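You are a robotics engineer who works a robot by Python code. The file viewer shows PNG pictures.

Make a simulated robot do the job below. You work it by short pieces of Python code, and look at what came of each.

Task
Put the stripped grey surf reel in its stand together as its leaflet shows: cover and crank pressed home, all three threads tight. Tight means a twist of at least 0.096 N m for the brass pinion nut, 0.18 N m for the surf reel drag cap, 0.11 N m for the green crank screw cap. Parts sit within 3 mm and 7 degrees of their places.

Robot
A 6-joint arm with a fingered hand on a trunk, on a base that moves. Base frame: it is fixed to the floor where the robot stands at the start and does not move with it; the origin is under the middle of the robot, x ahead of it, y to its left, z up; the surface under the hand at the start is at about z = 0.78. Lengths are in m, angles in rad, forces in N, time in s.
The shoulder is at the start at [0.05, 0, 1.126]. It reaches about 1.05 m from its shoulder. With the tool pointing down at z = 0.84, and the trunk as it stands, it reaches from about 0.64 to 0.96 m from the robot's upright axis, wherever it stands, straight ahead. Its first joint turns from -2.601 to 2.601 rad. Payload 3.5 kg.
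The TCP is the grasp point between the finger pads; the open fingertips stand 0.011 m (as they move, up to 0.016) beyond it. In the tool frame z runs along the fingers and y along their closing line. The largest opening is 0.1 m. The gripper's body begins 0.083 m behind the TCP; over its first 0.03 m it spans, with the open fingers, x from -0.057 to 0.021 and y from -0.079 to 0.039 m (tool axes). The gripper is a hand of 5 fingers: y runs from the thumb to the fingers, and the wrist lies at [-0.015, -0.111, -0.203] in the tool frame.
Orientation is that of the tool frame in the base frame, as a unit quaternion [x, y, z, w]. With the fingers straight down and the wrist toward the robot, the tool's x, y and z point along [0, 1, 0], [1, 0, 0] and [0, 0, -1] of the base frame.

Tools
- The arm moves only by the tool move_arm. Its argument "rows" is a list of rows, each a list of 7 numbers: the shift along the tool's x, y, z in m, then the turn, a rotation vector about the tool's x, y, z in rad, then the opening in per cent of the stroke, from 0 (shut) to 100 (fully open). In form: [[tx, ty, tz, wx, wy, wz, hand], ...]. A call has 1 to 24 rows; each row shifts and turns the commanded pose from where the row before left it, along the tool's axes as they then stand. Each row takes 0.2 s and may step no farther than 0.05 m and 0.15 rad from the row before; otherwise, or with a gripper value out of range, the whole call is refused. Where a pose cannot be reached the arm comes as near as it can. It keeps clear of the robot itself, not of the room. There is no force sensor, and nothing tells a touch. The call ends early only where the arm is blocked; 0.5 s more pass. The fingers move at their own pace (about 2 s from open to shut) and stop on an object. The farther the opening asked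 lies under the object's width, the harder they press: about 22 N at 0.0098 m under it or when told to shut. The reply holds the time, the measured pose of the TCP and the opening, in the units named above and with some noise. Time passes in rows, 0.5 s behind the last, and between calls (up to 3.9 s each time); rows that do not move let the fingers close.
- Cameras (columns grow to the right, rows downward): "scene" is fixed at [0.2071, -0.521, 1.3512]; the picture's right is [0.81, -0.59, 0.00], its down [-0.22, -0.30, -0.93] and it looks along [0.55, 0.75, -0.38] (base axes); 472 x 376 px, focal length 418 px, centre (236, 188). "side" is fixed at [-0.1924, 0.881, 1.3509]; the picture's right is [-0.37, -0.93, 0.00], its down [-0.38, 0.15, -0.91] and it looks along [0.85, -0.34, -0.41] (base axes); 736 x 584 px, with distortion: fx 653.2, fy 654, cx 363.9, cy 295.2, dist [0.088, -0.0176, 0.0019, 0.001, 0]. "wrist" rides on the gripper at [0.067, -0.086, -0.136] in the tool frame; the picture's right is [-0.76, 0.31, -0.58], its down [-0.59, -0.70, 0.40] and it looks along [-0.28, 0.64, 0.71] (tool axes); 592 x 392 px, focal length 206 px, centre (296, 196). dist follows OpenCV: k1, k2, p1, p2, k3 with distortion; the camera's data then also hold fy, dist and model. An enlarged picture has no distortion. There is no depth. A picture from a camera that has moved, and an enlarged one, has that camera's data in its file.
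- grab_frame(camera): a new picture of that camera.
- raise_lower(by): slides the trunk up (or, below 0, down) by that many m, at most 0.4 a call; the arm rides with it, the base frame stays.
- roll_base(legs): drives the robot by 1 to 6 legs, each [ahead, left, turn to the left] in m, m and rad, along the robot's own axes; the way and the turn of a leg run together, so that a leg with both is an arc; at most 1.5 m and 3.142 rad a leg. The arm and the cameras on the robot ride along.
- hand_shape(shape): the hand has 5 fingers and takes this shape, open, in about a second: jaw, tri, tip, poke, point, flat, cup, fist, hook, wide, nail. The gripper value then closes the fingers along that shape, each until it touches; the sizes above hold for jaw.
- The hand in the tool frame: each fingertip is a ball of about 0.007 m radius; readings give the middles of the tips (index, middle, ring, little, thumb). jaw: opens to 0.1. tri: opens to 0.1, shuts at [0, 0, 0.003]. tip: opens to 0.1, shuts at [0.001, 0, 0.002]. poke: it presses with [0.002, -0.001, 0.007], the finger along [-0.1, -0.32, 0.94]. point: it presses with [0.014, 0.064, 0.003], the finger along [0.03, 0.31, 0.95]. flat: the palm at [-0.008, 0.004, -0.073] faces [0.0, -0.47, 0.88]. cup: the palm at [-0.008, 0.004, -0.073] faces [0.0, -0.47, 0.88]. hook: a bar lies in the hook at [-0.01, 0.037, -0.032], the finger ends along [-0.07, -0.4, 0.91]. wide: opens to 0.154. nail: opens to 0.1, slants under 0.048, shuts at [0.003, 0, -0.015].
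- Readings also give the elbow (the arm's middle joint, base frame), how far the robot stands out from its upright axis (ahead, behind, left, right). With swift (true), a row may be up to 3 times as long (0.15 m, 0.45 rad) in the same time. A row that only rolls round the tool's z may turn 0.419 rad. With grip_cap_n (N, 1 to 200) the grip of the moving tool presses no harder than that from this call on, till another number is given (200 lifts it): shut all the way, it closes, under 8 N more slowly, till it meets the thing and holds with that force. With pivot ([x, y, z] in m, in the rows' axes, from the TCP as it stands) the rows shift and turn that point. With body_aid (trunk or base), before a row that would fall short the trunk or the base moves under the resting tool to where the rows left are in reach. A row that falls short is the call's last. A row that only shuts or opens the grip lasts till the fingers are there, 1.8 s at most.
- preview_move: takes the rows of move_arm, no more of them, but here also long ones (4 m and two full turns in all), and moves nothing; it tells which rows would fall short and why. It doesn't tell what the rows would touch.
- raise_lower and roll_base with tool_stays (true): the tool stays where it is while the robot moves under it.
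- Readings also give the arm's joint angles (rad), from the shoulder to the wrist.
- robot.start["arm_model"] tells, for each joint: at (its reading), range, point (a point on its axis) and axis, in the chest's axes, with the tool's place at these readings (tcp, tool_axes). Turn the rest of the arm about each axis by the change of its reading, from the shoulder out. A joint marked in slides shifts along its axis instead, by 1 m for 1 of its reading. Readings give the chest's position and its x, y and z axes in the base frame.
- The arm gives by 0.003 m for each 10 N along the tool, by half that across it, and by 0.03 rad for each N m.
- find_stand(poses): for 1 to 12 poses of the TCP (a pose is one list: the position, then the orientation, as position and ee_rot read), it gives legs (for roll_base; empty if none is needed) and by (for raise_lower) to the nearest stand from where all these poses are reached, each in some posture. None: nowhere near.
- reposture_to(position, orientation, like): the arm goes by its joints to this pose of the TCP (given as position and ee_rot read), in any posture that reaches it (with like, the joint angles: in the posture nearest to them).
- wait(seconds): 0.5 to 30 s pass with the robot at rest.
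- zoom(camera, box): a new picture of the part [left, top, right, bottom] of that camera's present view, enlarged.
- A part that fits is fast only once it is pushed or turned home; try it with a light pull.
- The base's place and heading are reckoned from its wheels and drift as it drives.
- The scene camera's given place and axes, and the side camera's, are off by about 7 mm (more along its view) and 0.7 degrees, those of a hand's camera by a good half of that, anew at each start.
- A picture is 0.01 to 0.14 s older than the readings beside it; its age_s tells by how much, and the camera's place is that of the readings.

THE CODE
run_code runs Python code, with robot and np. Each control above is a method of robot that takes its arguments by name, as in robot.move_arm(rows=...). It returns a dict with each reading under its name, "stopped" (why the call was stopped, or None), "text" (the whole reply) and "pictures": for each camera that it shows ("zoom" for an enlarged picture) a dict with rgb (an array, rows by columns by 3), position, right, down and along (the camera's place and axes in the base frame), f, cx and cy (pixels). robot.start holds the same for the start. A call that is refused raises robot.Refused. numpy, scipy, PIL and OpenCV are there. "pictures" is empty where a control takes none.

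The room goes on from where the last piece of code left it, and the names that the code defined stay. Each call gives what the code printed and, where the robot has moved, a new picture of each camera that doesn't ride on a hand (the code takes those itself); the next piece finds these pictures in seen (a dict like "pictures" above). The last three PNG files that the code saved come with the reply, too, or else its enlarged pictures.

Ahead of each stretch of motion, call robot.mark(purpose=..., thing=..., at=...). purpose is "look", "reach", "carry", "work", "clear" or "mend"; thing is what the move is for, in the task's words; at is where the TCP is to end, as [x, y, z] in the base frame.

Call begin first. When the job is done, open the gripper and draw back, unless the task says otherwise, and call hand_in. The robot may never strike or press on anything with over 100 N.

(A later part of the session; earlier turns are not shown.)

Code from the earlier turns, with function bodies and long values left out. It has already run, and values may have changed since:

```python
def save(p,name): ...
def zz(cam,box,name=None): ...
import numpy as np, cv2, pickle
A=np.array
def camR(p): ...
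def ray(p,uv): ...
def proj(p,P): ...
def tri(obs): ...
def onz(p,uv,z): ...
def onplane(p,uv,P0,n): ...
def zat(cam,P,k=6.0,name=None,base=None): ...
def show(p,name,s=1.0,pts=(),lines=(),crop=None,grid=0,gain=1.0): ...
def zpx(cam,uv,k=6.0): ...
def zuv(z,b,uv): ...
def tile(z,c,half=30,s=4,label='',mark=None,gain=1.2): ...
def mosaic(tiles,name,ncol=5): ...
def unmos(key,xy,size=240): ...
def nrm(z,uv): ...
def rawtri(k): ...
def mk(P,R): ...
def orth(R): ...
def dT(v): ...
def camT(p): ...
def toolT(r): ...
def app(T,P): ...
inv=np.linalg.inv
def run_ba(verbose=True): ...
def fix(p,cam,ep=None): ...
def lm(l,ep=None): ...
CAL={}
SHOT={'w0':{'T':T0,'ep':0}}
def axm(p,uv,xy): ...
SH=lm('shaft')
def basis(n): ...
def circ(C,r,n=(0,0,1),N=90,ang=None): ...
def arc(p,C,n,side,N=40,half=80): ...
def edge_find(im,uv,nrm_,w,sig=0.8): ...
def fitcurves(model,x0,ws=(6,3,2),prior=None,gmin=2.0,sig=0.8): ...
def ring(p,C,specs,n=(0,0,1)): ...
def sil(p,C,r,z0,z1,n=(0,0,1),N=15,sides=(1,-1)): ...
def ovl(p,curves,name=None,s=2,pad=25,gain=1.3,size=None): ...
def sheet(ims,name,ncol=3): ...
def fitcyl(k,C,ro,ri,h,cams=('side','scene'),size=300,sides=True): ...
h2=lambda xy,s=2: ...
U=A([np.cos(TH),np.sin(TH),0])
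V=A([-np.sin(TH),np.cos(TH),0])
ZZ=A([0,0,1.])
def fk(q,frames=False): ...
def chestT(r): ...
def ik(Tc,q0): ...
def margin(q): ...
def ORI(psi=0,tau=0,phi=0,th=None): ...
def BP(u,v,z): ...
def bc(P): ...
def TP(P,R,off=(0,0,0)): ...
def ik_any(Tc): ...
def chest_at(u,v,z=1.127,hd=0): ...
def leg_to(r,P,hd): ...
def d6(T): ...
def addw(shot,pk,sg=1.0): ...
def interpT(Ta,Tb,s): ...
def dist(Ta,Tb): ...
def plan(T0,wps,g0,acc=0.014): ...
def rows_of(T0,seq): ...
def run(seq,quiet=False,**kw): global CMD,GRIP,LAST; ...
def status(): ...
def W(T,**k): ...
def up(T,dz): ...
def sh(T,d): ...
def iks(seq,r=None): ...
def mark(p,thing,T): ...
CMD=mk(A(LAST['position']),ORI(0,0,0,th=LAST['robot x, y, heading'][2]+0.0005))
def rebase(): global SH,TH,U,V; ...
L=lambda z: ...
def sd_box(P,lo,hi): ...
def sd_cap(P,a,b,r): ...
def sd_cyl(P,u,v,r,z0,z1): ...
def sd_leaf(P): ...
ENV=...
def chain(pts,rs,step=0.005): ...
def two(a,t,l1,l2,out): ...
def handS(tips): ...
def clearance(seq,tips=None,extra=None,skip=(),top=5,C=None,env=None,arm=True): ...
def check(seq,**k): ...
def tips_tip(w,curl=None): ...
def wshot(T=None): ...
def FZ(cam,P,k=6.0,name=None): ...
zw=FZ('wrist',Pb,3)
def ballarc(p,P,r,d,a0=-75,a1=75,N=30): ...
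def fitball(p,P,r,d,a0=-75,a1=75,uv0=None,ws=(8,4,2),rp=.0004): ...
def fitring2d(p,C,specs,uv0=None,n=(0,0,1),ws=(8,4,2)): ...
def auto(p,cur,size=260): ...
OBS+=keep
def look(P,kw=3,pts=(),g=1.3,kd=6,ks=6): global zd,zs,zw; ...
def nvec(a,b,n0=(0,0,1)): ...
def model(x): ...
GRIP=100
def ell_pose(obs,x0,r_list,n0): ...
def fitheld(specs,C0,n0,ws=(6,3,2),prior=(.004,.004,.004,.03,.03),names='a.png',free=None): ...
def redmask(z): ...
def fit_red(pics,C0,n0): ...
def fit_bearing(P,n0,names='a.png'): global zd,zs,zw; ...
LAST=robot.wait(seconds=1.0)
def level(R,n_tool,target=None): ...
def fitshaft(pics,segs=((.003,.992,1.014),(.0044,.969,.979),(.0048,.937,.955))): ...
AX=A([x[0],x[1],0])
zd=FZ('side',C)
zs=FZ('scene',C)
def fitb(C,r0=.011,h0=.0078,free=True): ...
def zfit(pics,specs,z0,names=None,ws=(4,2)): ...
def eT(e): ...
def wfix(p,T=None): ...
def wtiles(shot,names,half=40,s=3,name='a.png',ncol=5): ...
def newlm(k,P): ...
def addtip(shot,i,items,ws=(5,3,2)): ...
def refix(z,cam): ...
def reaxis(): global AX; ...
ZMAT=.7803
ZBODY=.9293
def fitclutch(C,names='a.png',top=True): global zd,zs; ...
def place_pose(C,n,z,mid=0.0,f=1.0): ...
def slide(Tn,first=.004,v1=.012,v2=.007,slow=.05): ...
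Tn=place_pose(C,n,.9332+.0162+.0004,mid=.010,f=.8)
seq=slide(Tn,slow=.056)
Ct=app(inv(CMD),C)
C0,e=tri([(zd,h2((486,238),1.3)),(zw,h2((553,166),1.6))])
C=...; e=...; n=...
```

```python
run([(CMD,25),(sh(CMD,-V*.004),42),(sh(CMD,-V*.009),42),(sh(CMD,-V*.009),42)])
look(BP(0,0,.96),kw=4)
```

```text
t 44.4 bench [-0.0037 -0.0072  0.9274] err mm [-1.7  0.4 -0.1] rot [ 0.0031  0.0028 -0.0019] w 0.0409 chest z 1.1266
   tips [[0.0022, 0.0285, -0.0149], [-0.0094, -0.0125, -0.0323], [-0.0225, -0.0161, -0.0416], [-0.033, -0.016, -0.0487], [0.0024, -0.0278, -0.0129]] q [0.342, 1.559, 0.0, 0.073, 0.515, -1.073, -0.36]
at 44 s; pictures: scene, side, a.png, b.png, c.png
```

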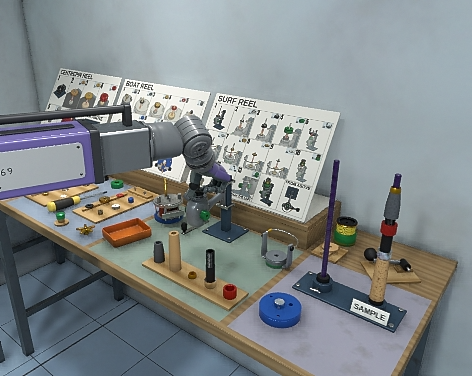

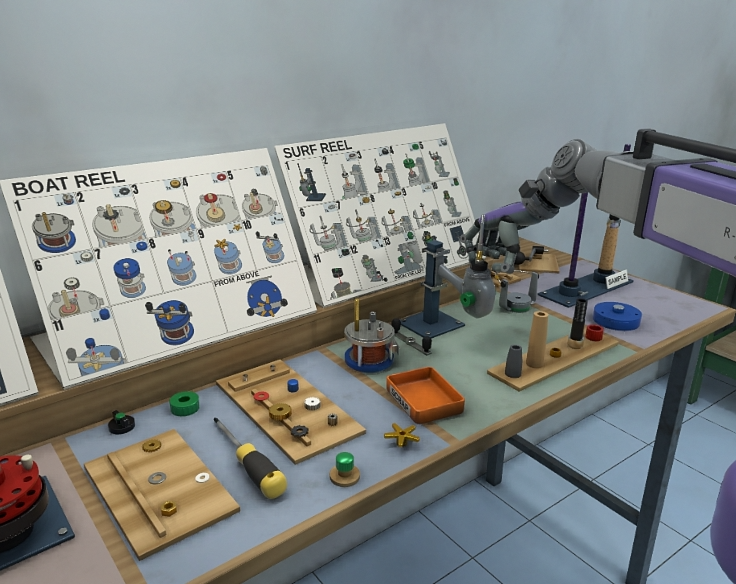

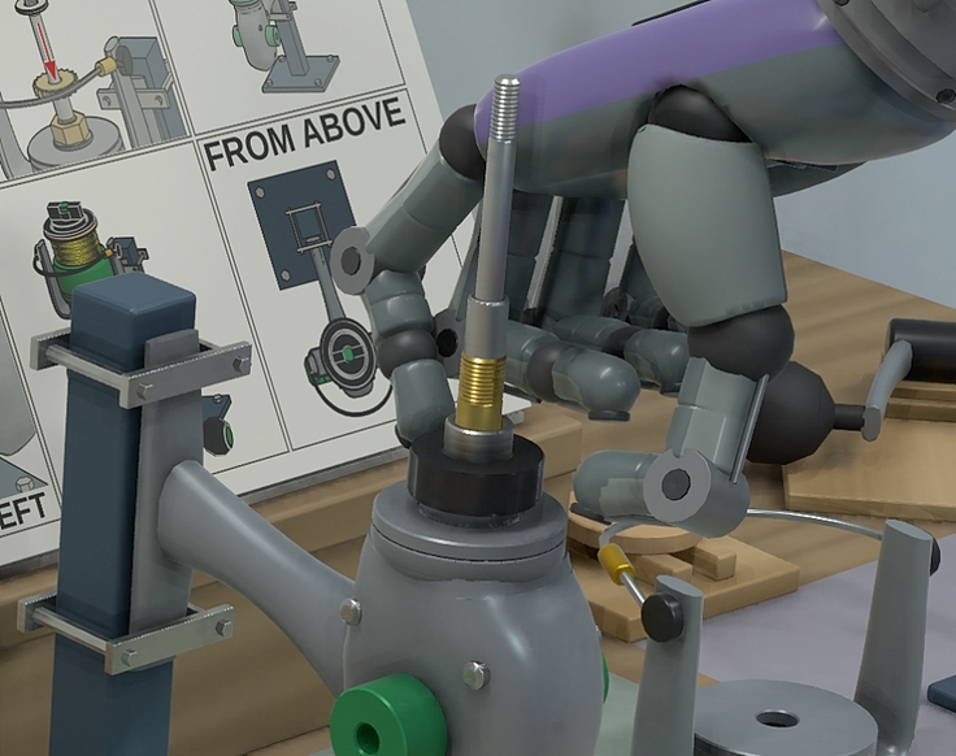

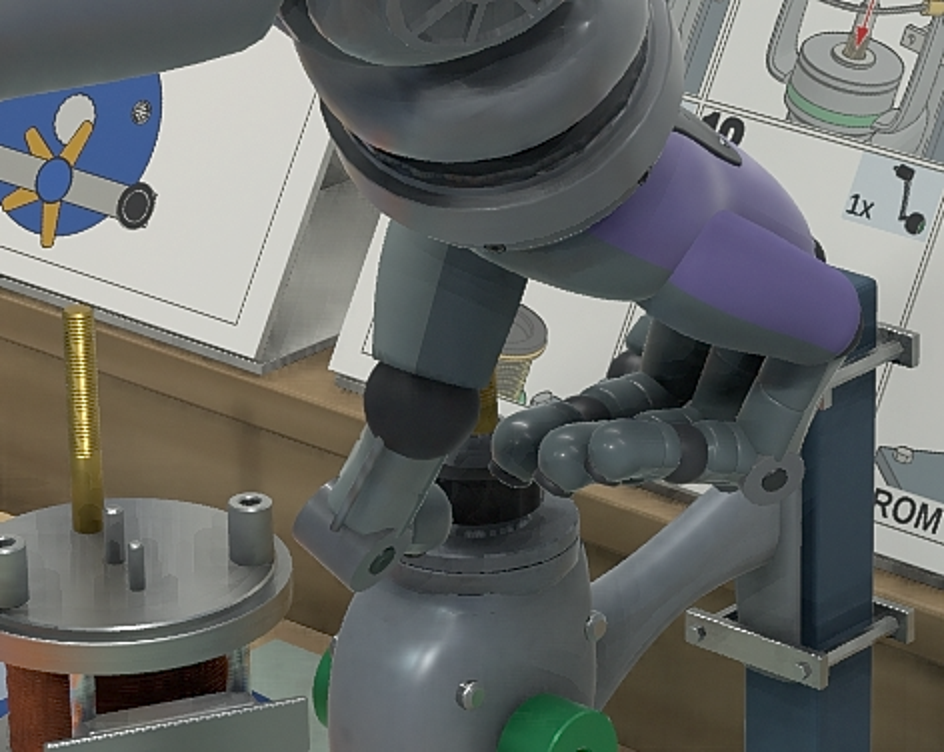

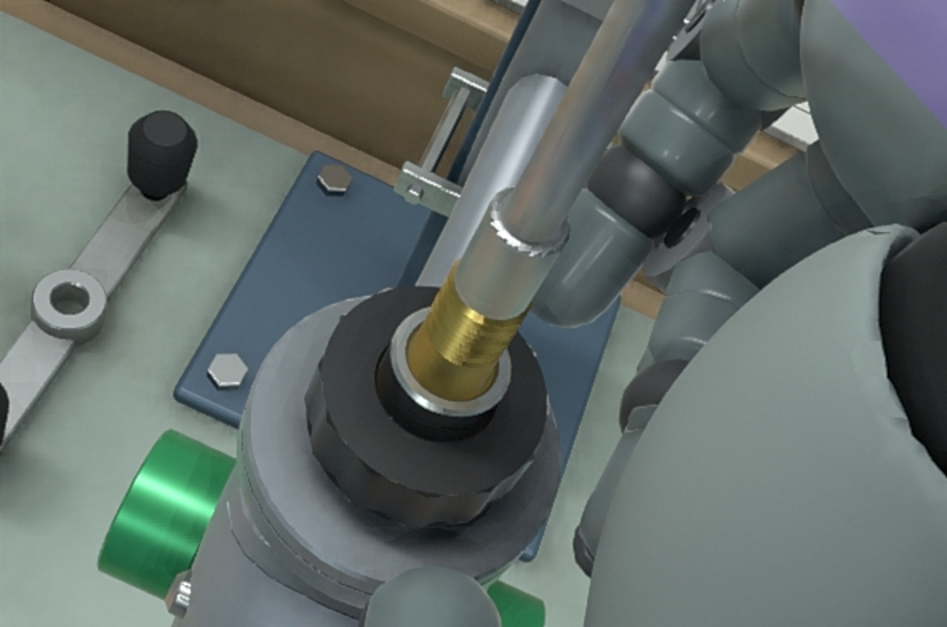

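```python
x,e,cur=zfit([zd],[[(-120,120)]],[.9494,.0073]);print('sleeve top',x,e)
x,e,cur=zfit([zd],[[(-80,80)]],[.9335,.0143]);print('clutch bottom',x,e)
ENV['shaft']=lambda P:np.minimum(np.minimum(sd_cyl(P,0,0,.003,.9,1.0295),sd_cyl(P,0,0,.0049,.9,.98)),sd_cyl(P,0,0,.0145,.9,.9435))
ENV['dragcap']=lambda P:sd_cyl(P,.134,.589,.018,.78,.801)
Pv=lm('cover');Tup=sh(up(CMD,.135),-V*.003)
check(plan(CMD,[W(Tup,v=.03)],GRIP))
for psi in(-45,-55,-65):
    Tg=TP([Pv[0],Pv[1],ZMAT+.0105],ORI(psi,20),(0.0006,0,0.0028))
    seq=plan(Tup,[W(sh(up(Tg,.16),-U*.04-V*.07),b=.12,g=58),W(up(Tg,.022),v=.025)],100);print(psi);check(seq,tips=tips_tip(.058));check([(Tg,0)],tips=tips_tip(.058),skip=('table',))
```

```text
sleeve top [0.95   0.0075] 0.3414575324635011
clutch bottom [0.9334 0.0141] 0.23882426667224355
7 rows; margin 0.37 dq max [0.   0.05 0.   0.   0.01 0.04 0.02] end q [ 0.34  1.79  0.    0.09  0.47 -1.28 -0.25]
  clear [('index', 'shaft', 9.4, 0), ('thumb', 'shaft', 11.0, 0), ('palm', 'shaft', 12.1, 0), ('middle', 'shaft', 14.4, 0), ('thumb', 'body', 16.4, 0)]
-45
18 rows; margin 0.27 dq max [0.1  0.03 0.   0.02 0.13 0.07 0.2 ] end q [-0.59  1.4   0.    0.28 -0.67 -1.05  1.74]
  clear [('index', 'shelf', 6.3, 17), ('index', 'leaf', 17.0, 17), ('middle', 'shelf', 22.6, 17), ('thumb', 'table', 24.3, 17), ('thumb', 'tray', 26.0, 17)]
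1 rows; margin 0.25 dq max  end q [-0.59  1.37  0.    0.28 -0.68 -1.02  1.76]
  clear [('index', 'shelf', 6.3, 0), ('thumb', 'tray', 13.1, 0), ('middle', 'shelf', 22.6, 0), ('index', 'leaf', 23.9, 0), ('little', 'tray2', 27.8, 0)]
-55
18 rows; margin 0.18 dq max [0.1  0.03 0.   0.03 0.15 0.07 0.23] end q [-0.62  1.41  0.    0.3  -0.71 -1.17  1.9 ]
  clear [('index', 'shelf', 11.1, 17), ('index', 'leaf', 23.3, 17), ('thumb', 'table', 24.3, 17), ('index', 'table', 26.7, 17), ('thumb', 'tray', 28.9, 17)]
1 rows; margin 0.16 dq max  end q [-0.62  1.38  0.    0.3  -0.72 -1.15  1.92]
  clear [('index', 'shelf', 11.1, 0), ('thumb', 'tray', 16.5, 0), ('middle', 'shelf', 28.9, 0), ('index', 'leaf', 29.7, 0), ('little', 'tray2', 31.8, 0)]
-65
18 rows; margin 0.08 dq max [0.11 0.03 0.   0.03 0.16 0.07 0.25] end q [-0.63  1.41  0.    0.32 -0.73 -1.3   2.05]
  clear [('index', 'shelf', 16.4, 17), ('thumb', 'table', 24.3, 17), ('index', 'table', 26.7, 17), ('index', 'leaf', 30.1, 17), ('thumb', 'tray', 33.1, 17)]
1 rows; margin 0.06 dq max  end q [-0.63  1.38  0.    0.32 -0.74 -1.28  2.07]
  clear [('index', 'shelf', 16.4, 0), ('thumb', 'tray', 21.3, 0), ('index', 'tray2', 34.1, 0), ('middle', 'shelf', 35.2, 0), ('middle', 'tray2', 35.4, 0)]
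at 44 s; pictures: none, as the robot has not moved
```

```python
Tg=TP([Pv[0],Pv[1],ZMAT+.0105],ORI(-55,20),(0.0006,0,0.0028))
mark('clear','clutch',Tup);run(plan(CMD,[W(Tup,v=.035)],GRIP),quiet=True)
mark('reach','cover',Tg);LAST=robot.hand_shape(shape='tip');GRIP=100
seq=plan(CMD,[W(sh(up(Tg,.16),-U*.04-V*.07),b=.12,g=58),W(up(Tg,.022),v=.025)],100);run(seq,grip_cap_n=200)
look(Pv+ZZ*.008,kw=3,pts=[Pv]+list(app(CMD,A(LAST['fingertips'])[[0,4]])))
```

```text
t 51.6 bench [0.1224 0.4965 0.8169] err mm [ 0.5 -0.7  1.7] rot [-0.0006  0.0039 -0.0019] w 0.0589 chest z 1.1254
   tips [[0.0002, 0.0366, 0.0039], [-0.0095, -0.0113, -0.0322], [-0.0233, -0.0179, -0.0407], [-0.0334, -0.0164, -0.0473], [-0.0005, -0.0368, 0.0022]] q [-0.614, 1.412, 0.0, 0.293, -0.71, -1.176, 1.897]
at 52 s; pictures: scene, side, a.png, b.png, c.png
```

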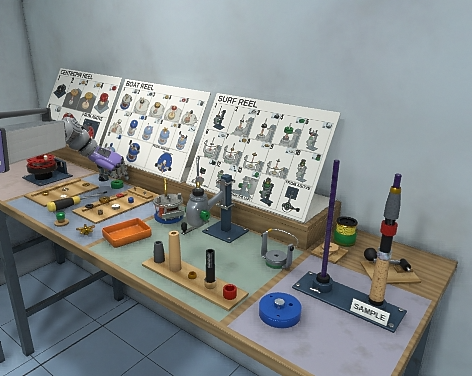

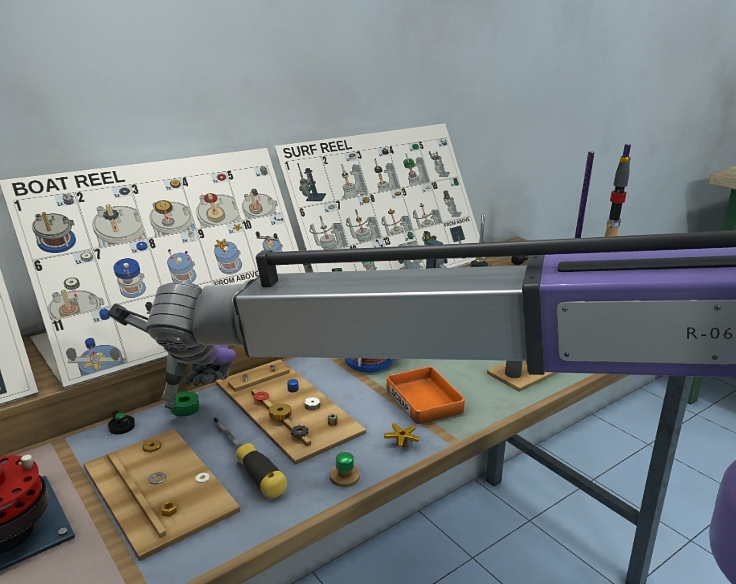

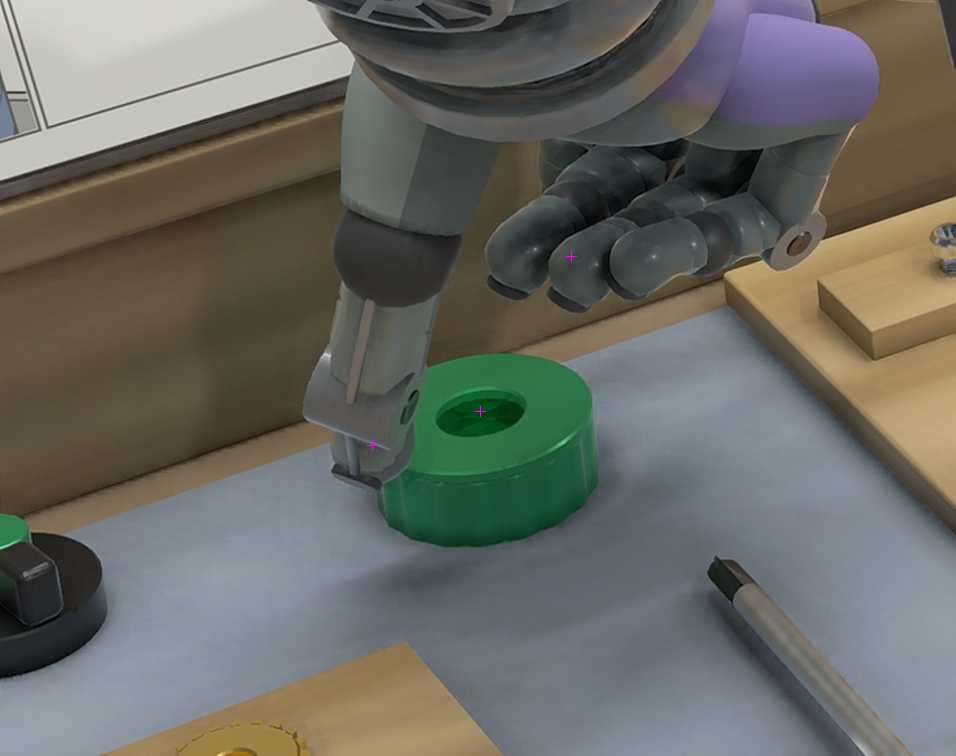

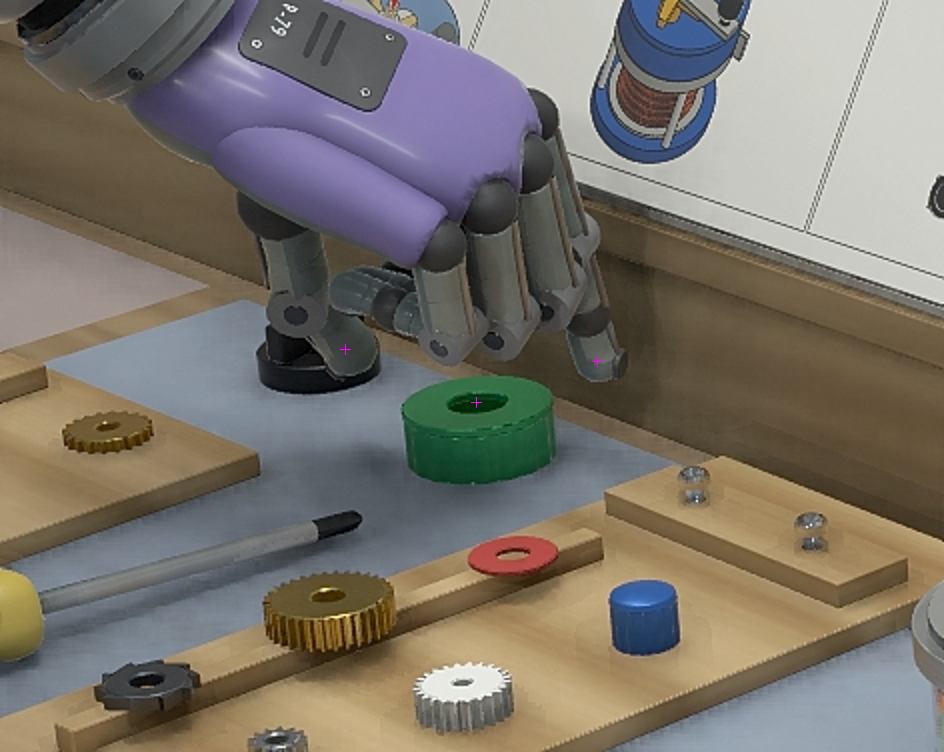

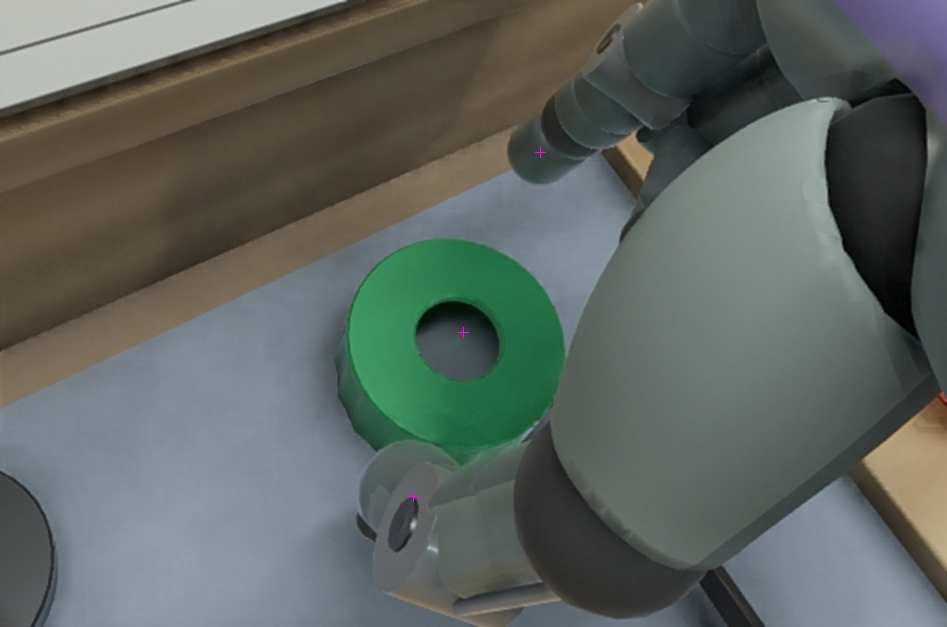

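```python
SHOT['w5']={'T':CMD.copy(),'ep':1}
c,rr,cur=fitring2d(zw,Pv,[(.0208,0,'far'),(.0087,0,'near')],uv0=h2((459,338),1.6),ws=(3,2));ims=[auto(zw,cur)];OBS.append(('wrist','w5','cover',nrm(zw,c),.5/zw['f']))
ims+=addtip('w5',0,[('scene',zs,-ZZ+V*.5,(-60,60),h2((597,357))),('wrist',zw,CMD[:3,2],(-80,80),None)],ws=(3,2));sheet(ims,'a.png')
so=run_ba();rebase();reaxis();print(CAL['sh','w5'],CAL['sh','w4'],CAL['sh','w3'])
def corr(shot):
    """commanded pose that gives a wanted true pose, by the error seen at this shot"""
    E=CMD@inv(SHOT[shot]['T']@dT(CAL['sh',shot]));return lambda T:E@T
Pv=lm('cover');Tg=corr('w5')(TP([Pv[0],Pv[1],lm('cover')[2]-.017+.0105],ORI(-55,20),(0.0002,0,0.0028)));print(d6(inv(CMD)@Tg),Tg[:3,3]-CMD[:3,3])
```

```text
scene tip px off [ 0.1181 -1.3135]
wrist tip px off [-0.1473 -1.0199]
rms 0.37580739406068336
scene [-0.0073 -0.0007  0.0107 -0.0086  0.0134 -0.014 ] sd [0.0018 0.0015 0.0011 0.0015 0.0021 0.0014]
side [-0.0001  0.0017 -0.0095  0.0004 -0.0016 -0.0106] sd [0.0029 0.0019 0.0015 0.0016 0.0021 0.0014]
wrist [ 0.0045  0.0022 -0.0042  0.0025 -0.001   0.0043] sd [0.0004 0.0004 0.0004 0.0016 0.0016 0.0014]
('ep', 1) [-0.0022  0.0019 -0.0015  0.0017 -0.0008 -0.0003] sd [0.0012 0.0009 0.0021 0.0008 0.001  0.0015]
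axis [-0.0001  0.      0.    ] 0.17927908963802983
[-0.      0.0001 -0.0001 -0.0002 -0.     -0.0001] [-0.0001  0.0001 -0.0002 -0.0004  0.0002  0.0002] [-0.      0.     -0.0003 -0.0003  0.0017 -0.001 ]
[-0.0067 -0.0004  0.0211  0.0003  0.     -0.0002] [ 0.0003  0.001  -0.0221]
at 52 s; pictures: a.png
```

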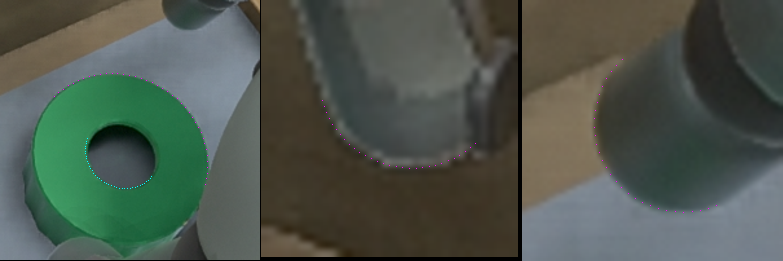

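```python
seq=plan(CMD,[W(up(Tg,.01),v=.01,b=.005,g=54),W(Tg,v=.006)],GRIP,acc=.008)+[(Tg,54),(Tg,0),(Tg,0)]
run(seq,grip_cap_n=22)
mark('carry','cover',BP(0,0,.94))
run([(sh(up(CMD,d),-U*d*.15),0) for d in (.004,.012,.022,.030)])
look(Pv+ZZ*.025,kw=3)
```

```text
t 54.5 bench [0.1216 0.4979 0.7941] err mm [-1.  -0.4  1. ] rot [-0.0007  0.0038 -0.0022] w 0.032 chest z 1.1254
   tips [[0.0005, 0.0219, 0.0045], [-0.008, -0.0159, -0.0436], [-0.0227, -0.0187, -0.0508], [-0.0317, -0.0181, -0.0586], [0.0045, -0.028, 0.0029]] q [-0.614, 1.384, 0.0, 0.298, -0.719, -1.157, 1.918]
t 55.8 bench [0.1176 0.4987 0.8246] err mm [-0.6  0.5  1.5] rot [-0.0025  0.003  -0.0025] w 0.0312 chest z 1.1254
   tips [[0.0005, 0.0219, 0.0045], [-0.0074, -0.0154, -0.0479], [-0.0227, -0.0195, -0.0547], [-0.0316, -0.0165, -0.0628], [0.0013, -0.0287, 0.0035]] q [-0.618, 1.422, 0.0, 0.29, -0.709, -1.187, 1.895]
at 56 s; pictures: scene, side, a.png, b.png, c.png
```

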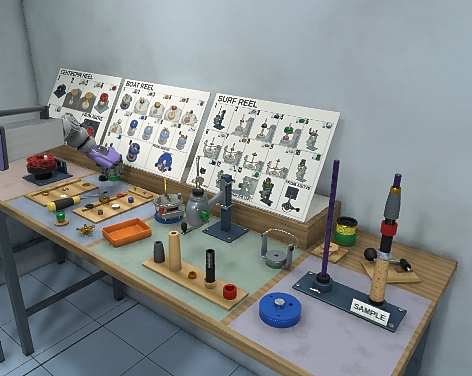

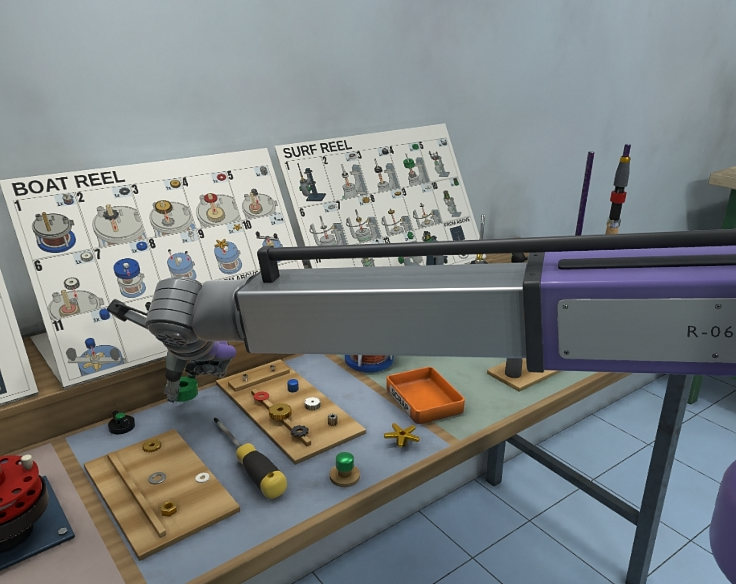

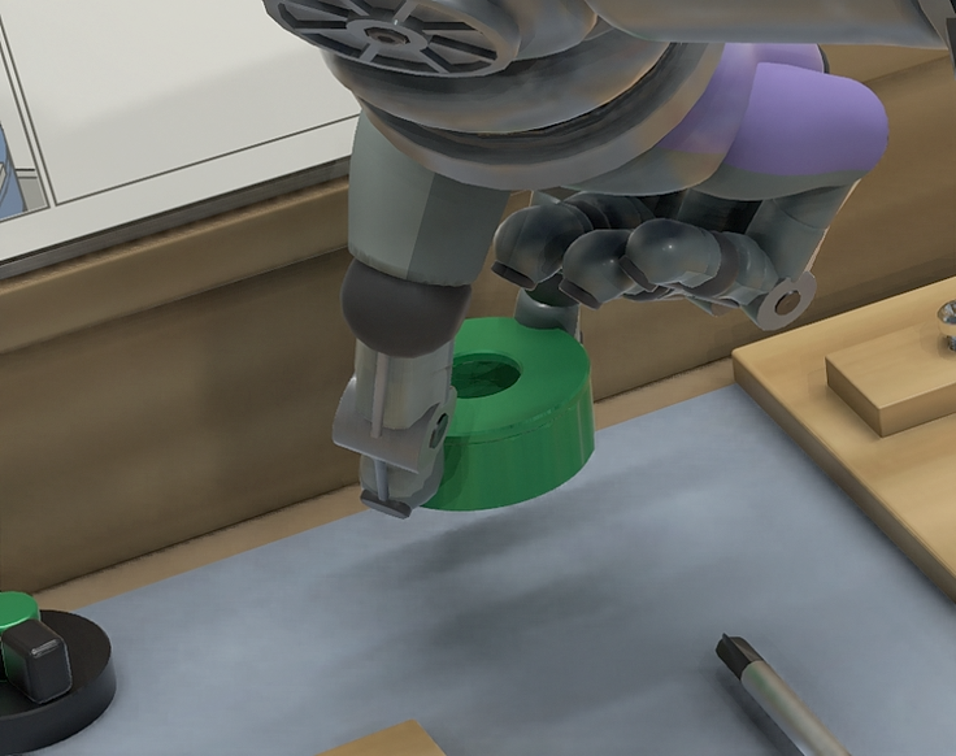

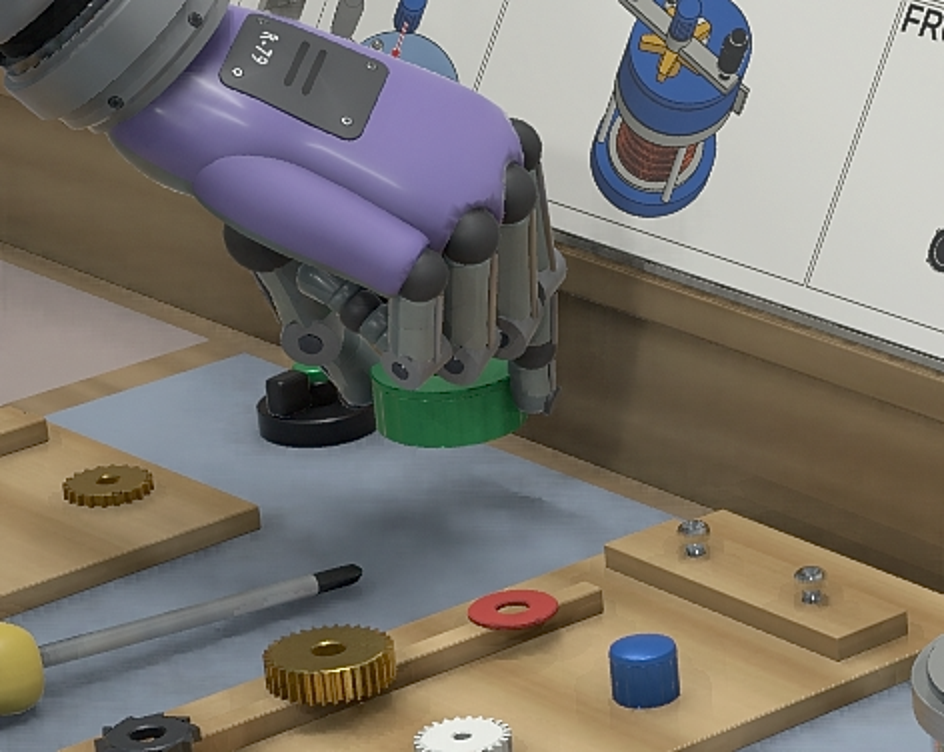

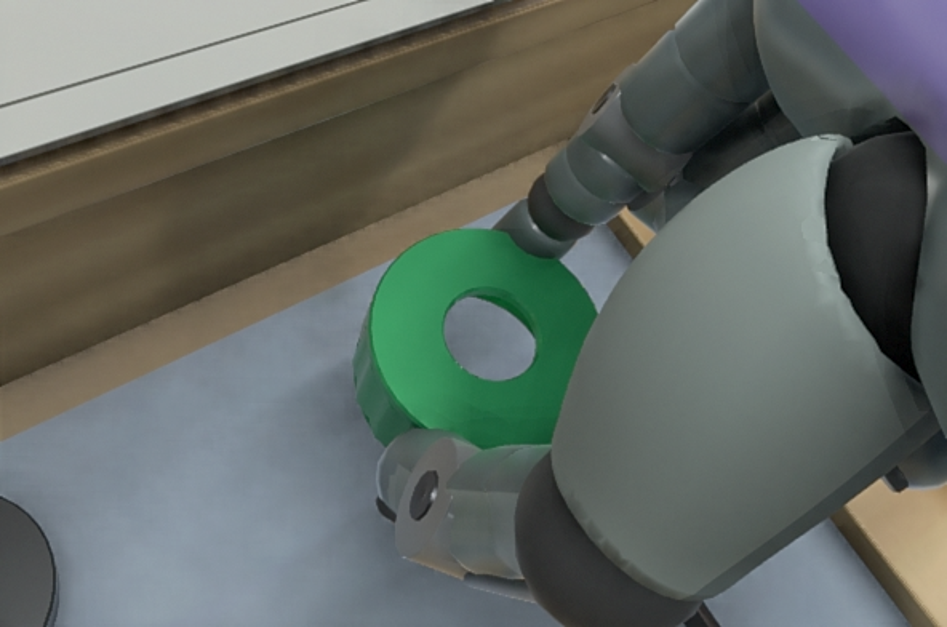

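```python
C0,e=tri([(zd,h2((478,375),1.3)),(zw,h2((491,334),1.6))]);print(bc(C0),e)
C,n,e=fitheld([(zw,[(.0208,0,[(-170,-20)]),(.0087,0,'near')]),(zd,[(.021,-.017,[(-10,85)]),(.0208,0,[(100,130)])],[(.021,-.002,-.015,(1,))]),(zs,[(.021,-.017,[(-85,85)])],[(.021,-.003,-.015,(1,-1))])],C0,ZZ,ws=(5,3,2))
print(bc(C),'n',n@U,n@V,e)
Ct=app(inv(CMD),C);nt=CMD[:3,:3].T@n;print(Ct,nt)
Rp=level(ORI(0,20),nt);Tp=TP(A([AX[0],AX[1],SH[2]+.017+.006]),Rp,Ct)
check([(up(Tp,-d),0) for d in (0,.03,.06,.09,.108)],top=6)
seq=plan(CMD,[W(sh(up(CMD,.13),-U*.05-V*.04),b=.1),W(sh(up(Tp,.04),V*.10),b=.1),W(up(Tp,.018),b=.02,v=.03),W(Tp,v=.012)],GRIP,acc=.012);check(seq,extra=[[*(Ct-nt*.008),.022]])
```

```text
[0.1175 0.5002 0.8267] [0.00017070218897969312, 0.0001707021889800694]
[0.1176 0.5003 0.827 ] n -0.03018584316242042 -0.02462515720508665 0.26827736738146696
[ 0.0022 -0.0021 -0.0034] [ 0.3053  0.0027 -0.9523]
5 rows; margin 0.36 dq max [0.   0.05 0.   0.01 0.01 0.05 0.03] end q [ 0.33  1.58  0.    0.07  0.51 -1.06 -0.35]
  clear [('index', 'body', -0.1, 4), ('thumb', 'body', 1.8, 4), ('index', 'shaft', 2.2, 4), ('palm', 'shaft', 4.2, 4), ('thumb', 'shaft', 4.7, 4), ('middle', 'shaft', 7.7, 4)]
18 rows; margin 0.24 dq max [0.1  0.05 0.   0.03 0.16 0.06 0.24] end q [ 0.33  1.77  0.    0.08  0.47 -1.23 -0.25]
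  clear [('held', 'shaft', -7.6, 17), ('index', 'shaft', 18.3, 17), ('thumb', 'shaft', 20.9, 17), ('held', 'shelf', 25.8, 0), ('index', 'shelf', 26.2, 0)]
at 56 s; pictures: a.png
```

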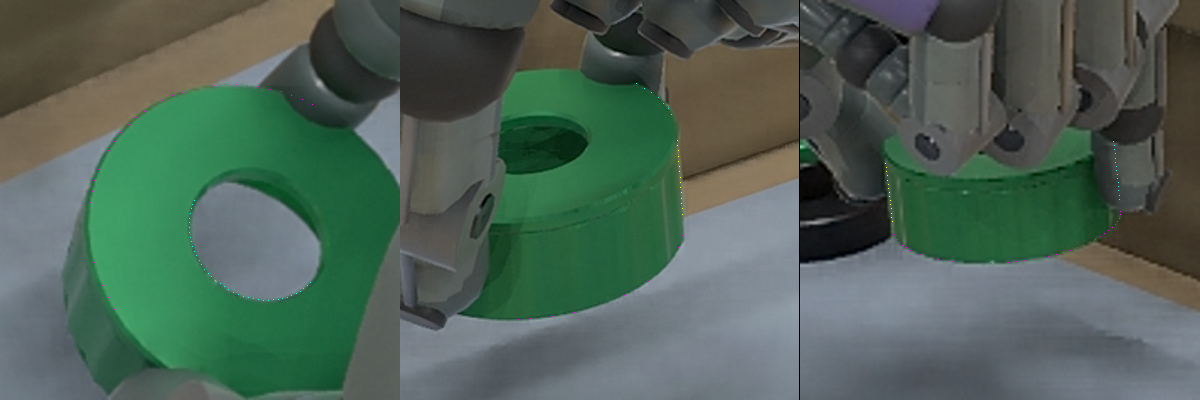

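```python
run(seq);C=app(CMD,Ct)
def fitcover(C,names='a.png',ws=(5,3,2)):
    global zd,zs
    zd=FZ('side',C);zs=FZ('scene',C)
    def model(x):
        n=nvec(x[3],x[4]);C=x[:3];out=[]
        out+=ring(zd,C,[(x[5],-x[6],[(-88,-15),(15,50)]),(.0087,0,[(-80,-40),(40,80)]),(x[5]-.0003,0,[(110,150),(-130,-95)])],n)+sil(zd,C,x[5],-.003,-.015,n,sides=(-1,))
        out+=ring(zs,C,[(x[5],-x[6],[(-50,-15),(15,88)])],n)+sil(zs,C,x[5],-.003,-.015,n,sides=(1,))
        return out
    x,e=fitcurves(model,[*C,0,0,.021,.017],ws=ws,prior=[.003]*3+[.005,.005,.0003,.0003]);cur=model(x)
    sheet([auto(z,[c for c in cur if c[0] is z],600) for z in (zd,zs)],names);C=x[:3];n=nvec(x[3],x[4]);o=(C-n*.008-AX)*1000
    print(bc(C),'n',n@U,n@V,x[5:],e,'off mm',(o@U).round(2),(o@V).round(2));return C,n
print(bc(C));C,n=fitcover(C)
```

```text
t 60.5 bench [ 0.0009 -0.0018  1.0495] err mm [-0.9 -1.   1.4] rot [-0.002   0.0058 -0.0055] w 0.0327 chest z 1.1262
   tips [[-0.0005, 0.0216, 0.0043], [-0.0074, -0.0154, -0.0479], [-0.0227, -0.0195, -0.0547], [-0.0316, -0.0165, -0.0628], [-0.0023, -0.0282, 0.0034]] q [0.323, 1.773, 0.0, 0.082, 0.457, -1.232, -0.243]
[-0.0001  0.      1.0519]
[-0.0006 -0.0006  1.0515] n -0.010285088173568458 0.0320100510093402 [0.0211 0.0173] 0.211190934139741 off mm -0.39 -0.92
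at 60 s; pictures: scene, side, a.png
```

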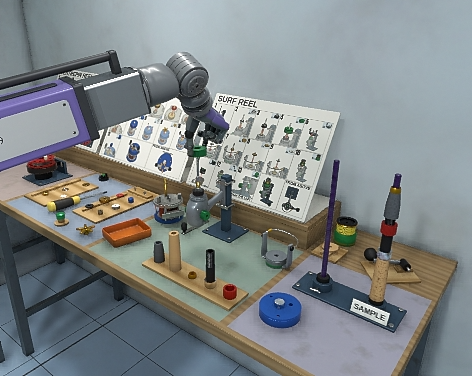

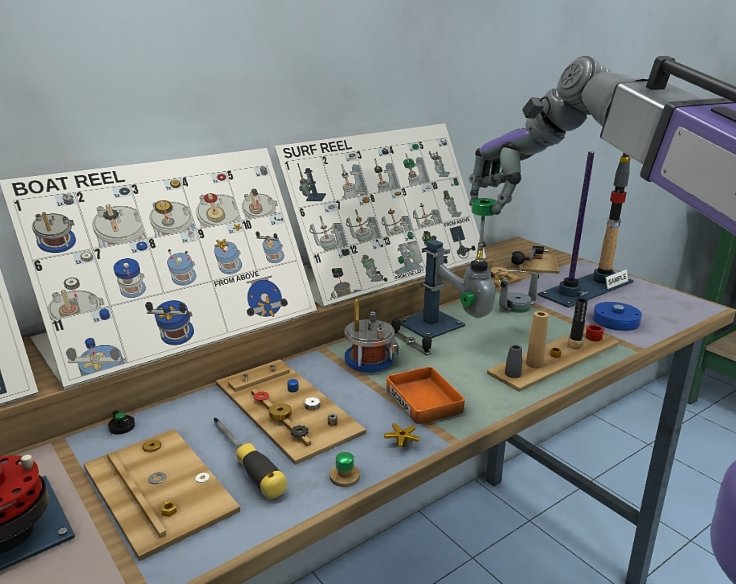

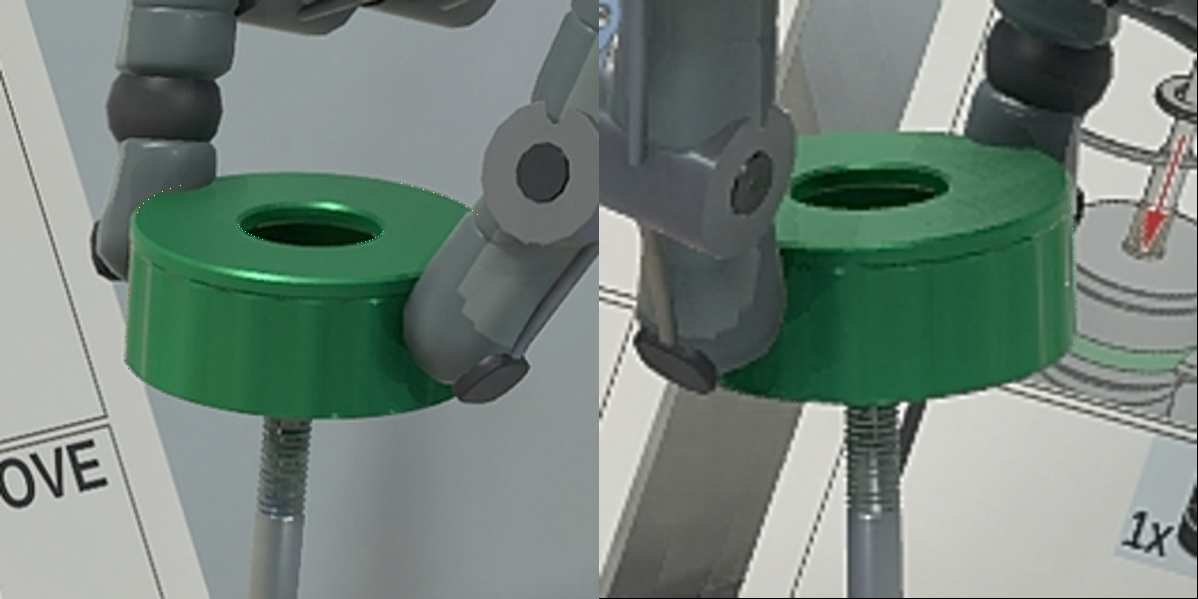

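```python
Tn=place_pose(C,n,ZBODY+.017+.0065,mid=.008,f=1)
seq=slide(Tn,v1=.02,v2=.008,slow=.02);check(seq);Ct=app(inv(CMD),C);run(seq)
C=app(CMD,Ct);print(bc(C));C,n=fitcover(C);look(C,kw=3);sheet([show(zd,None,1.2),show(zs,None,1.8)],'b.png')
```

```text
11 rows; margin 0.39 dq max [0.   0.03 0.   0.   0.01 0.03 0.02] end q [ 0.33  1.59  0.    0.08  0.53 -1.09 -0.34]
  clear [('index', 'shaft', 2.4, 10), ('thumb', 'shaft', 4.0, 10), ('palm', 'shaft', 7.7, 10), ('middle', 'shaft', 8.7, 10), ('index', 'body', 8.7, 10)]
t 62.9 bench [ 0.0006 -0.      0.9554] err mm [-1.9 -0.3  6. ] rot [ 0.0032 -0.002  -0.0074] w 0.0333 chest z 1.1263
   tips [[0.0049, 0.0215, 0.0044], [-0.0074, -0.0154, -0.0479], [-0.0227, -0.0195, -0.0547], [-0.0316, -0.0165, -0.0628], [0.0042, -0.0279, 0.0028]] q [0.333, 1.6, 0.0, 0.073, 0.527, -1.096, -0.33]
[-0.0001  0.      0.9528]
[ 0.0004 -0.0001  0.9529] n 0.01985769951319655 0.014586358966098804 [0.0211 0.0169] 0.1762386458623287 off mm 0.34 -0.26
at 63 s; pictures: scene, side, a.png, c.png, b.png
```

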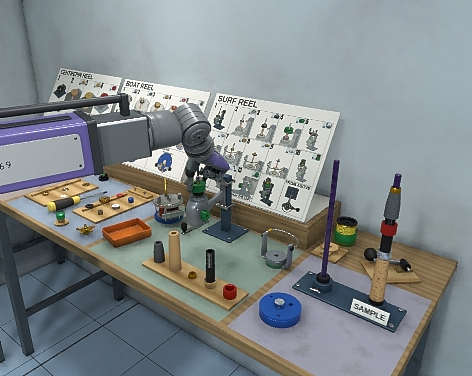

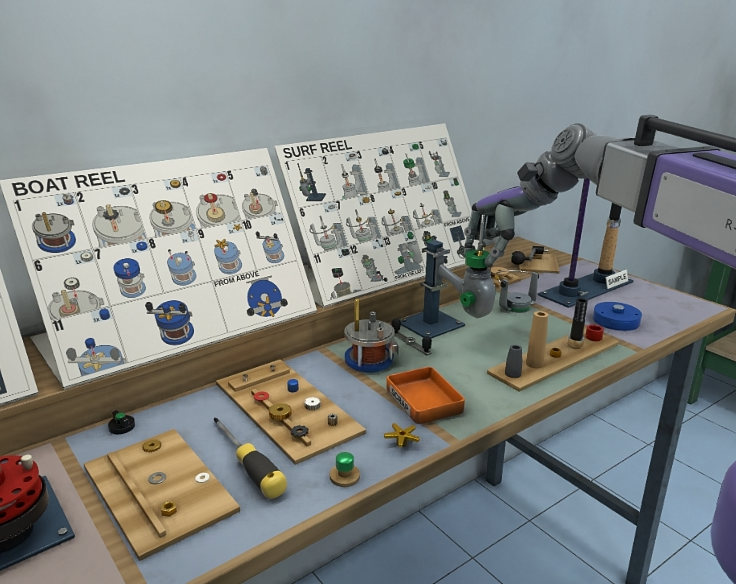

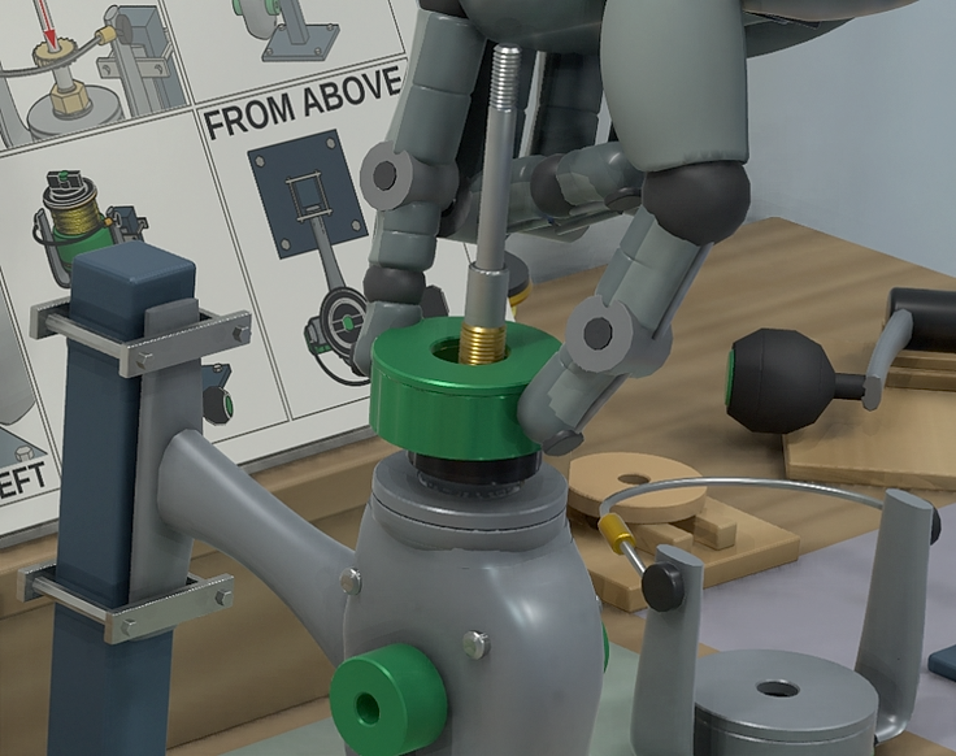

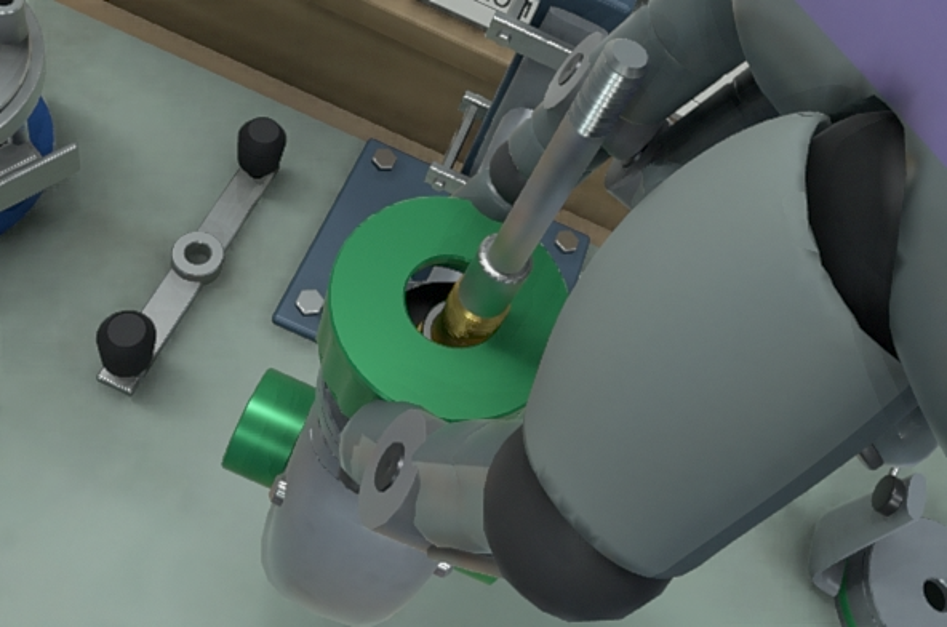

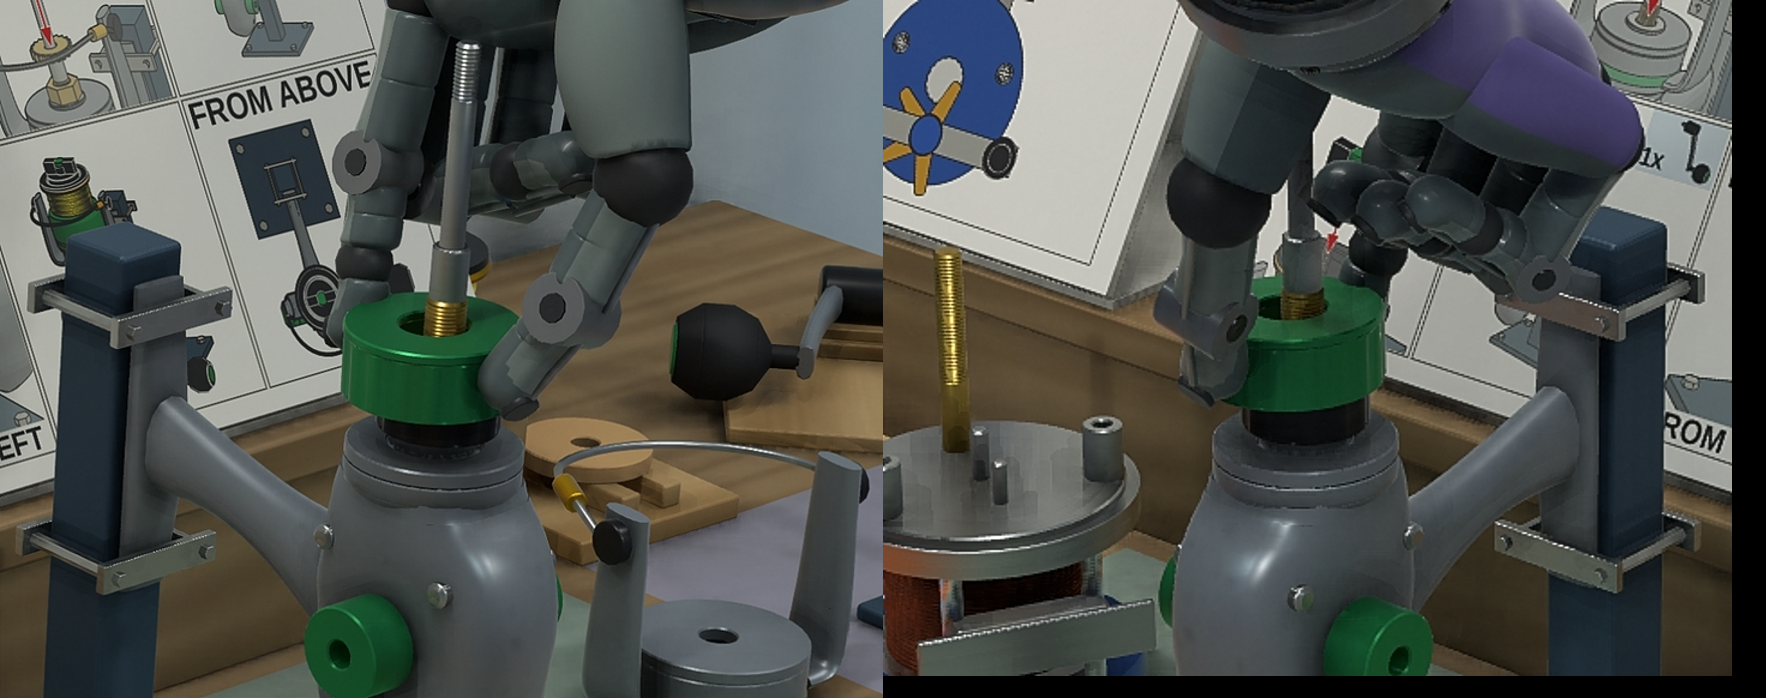

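```python
mark('mend','cover',CMD)
C0,e=tri([(zd,h2((470,350),1.3)),(zs,h2((1293-883,302),1.8))]);print(bc(C0),e)
C,n=fitcover(C0)
```

```text
[0.0003 0.0037 0.9607] [0.000508326402860084, 0.0005083264028598688]
[-0.      0.0038  0.9603] n 0.002740005623597502 0.02550692011706578 [0.0212 0.0173] 0.22386024872117471 off mm 0.09 3.53
at 63 s; pictures: a.png
```

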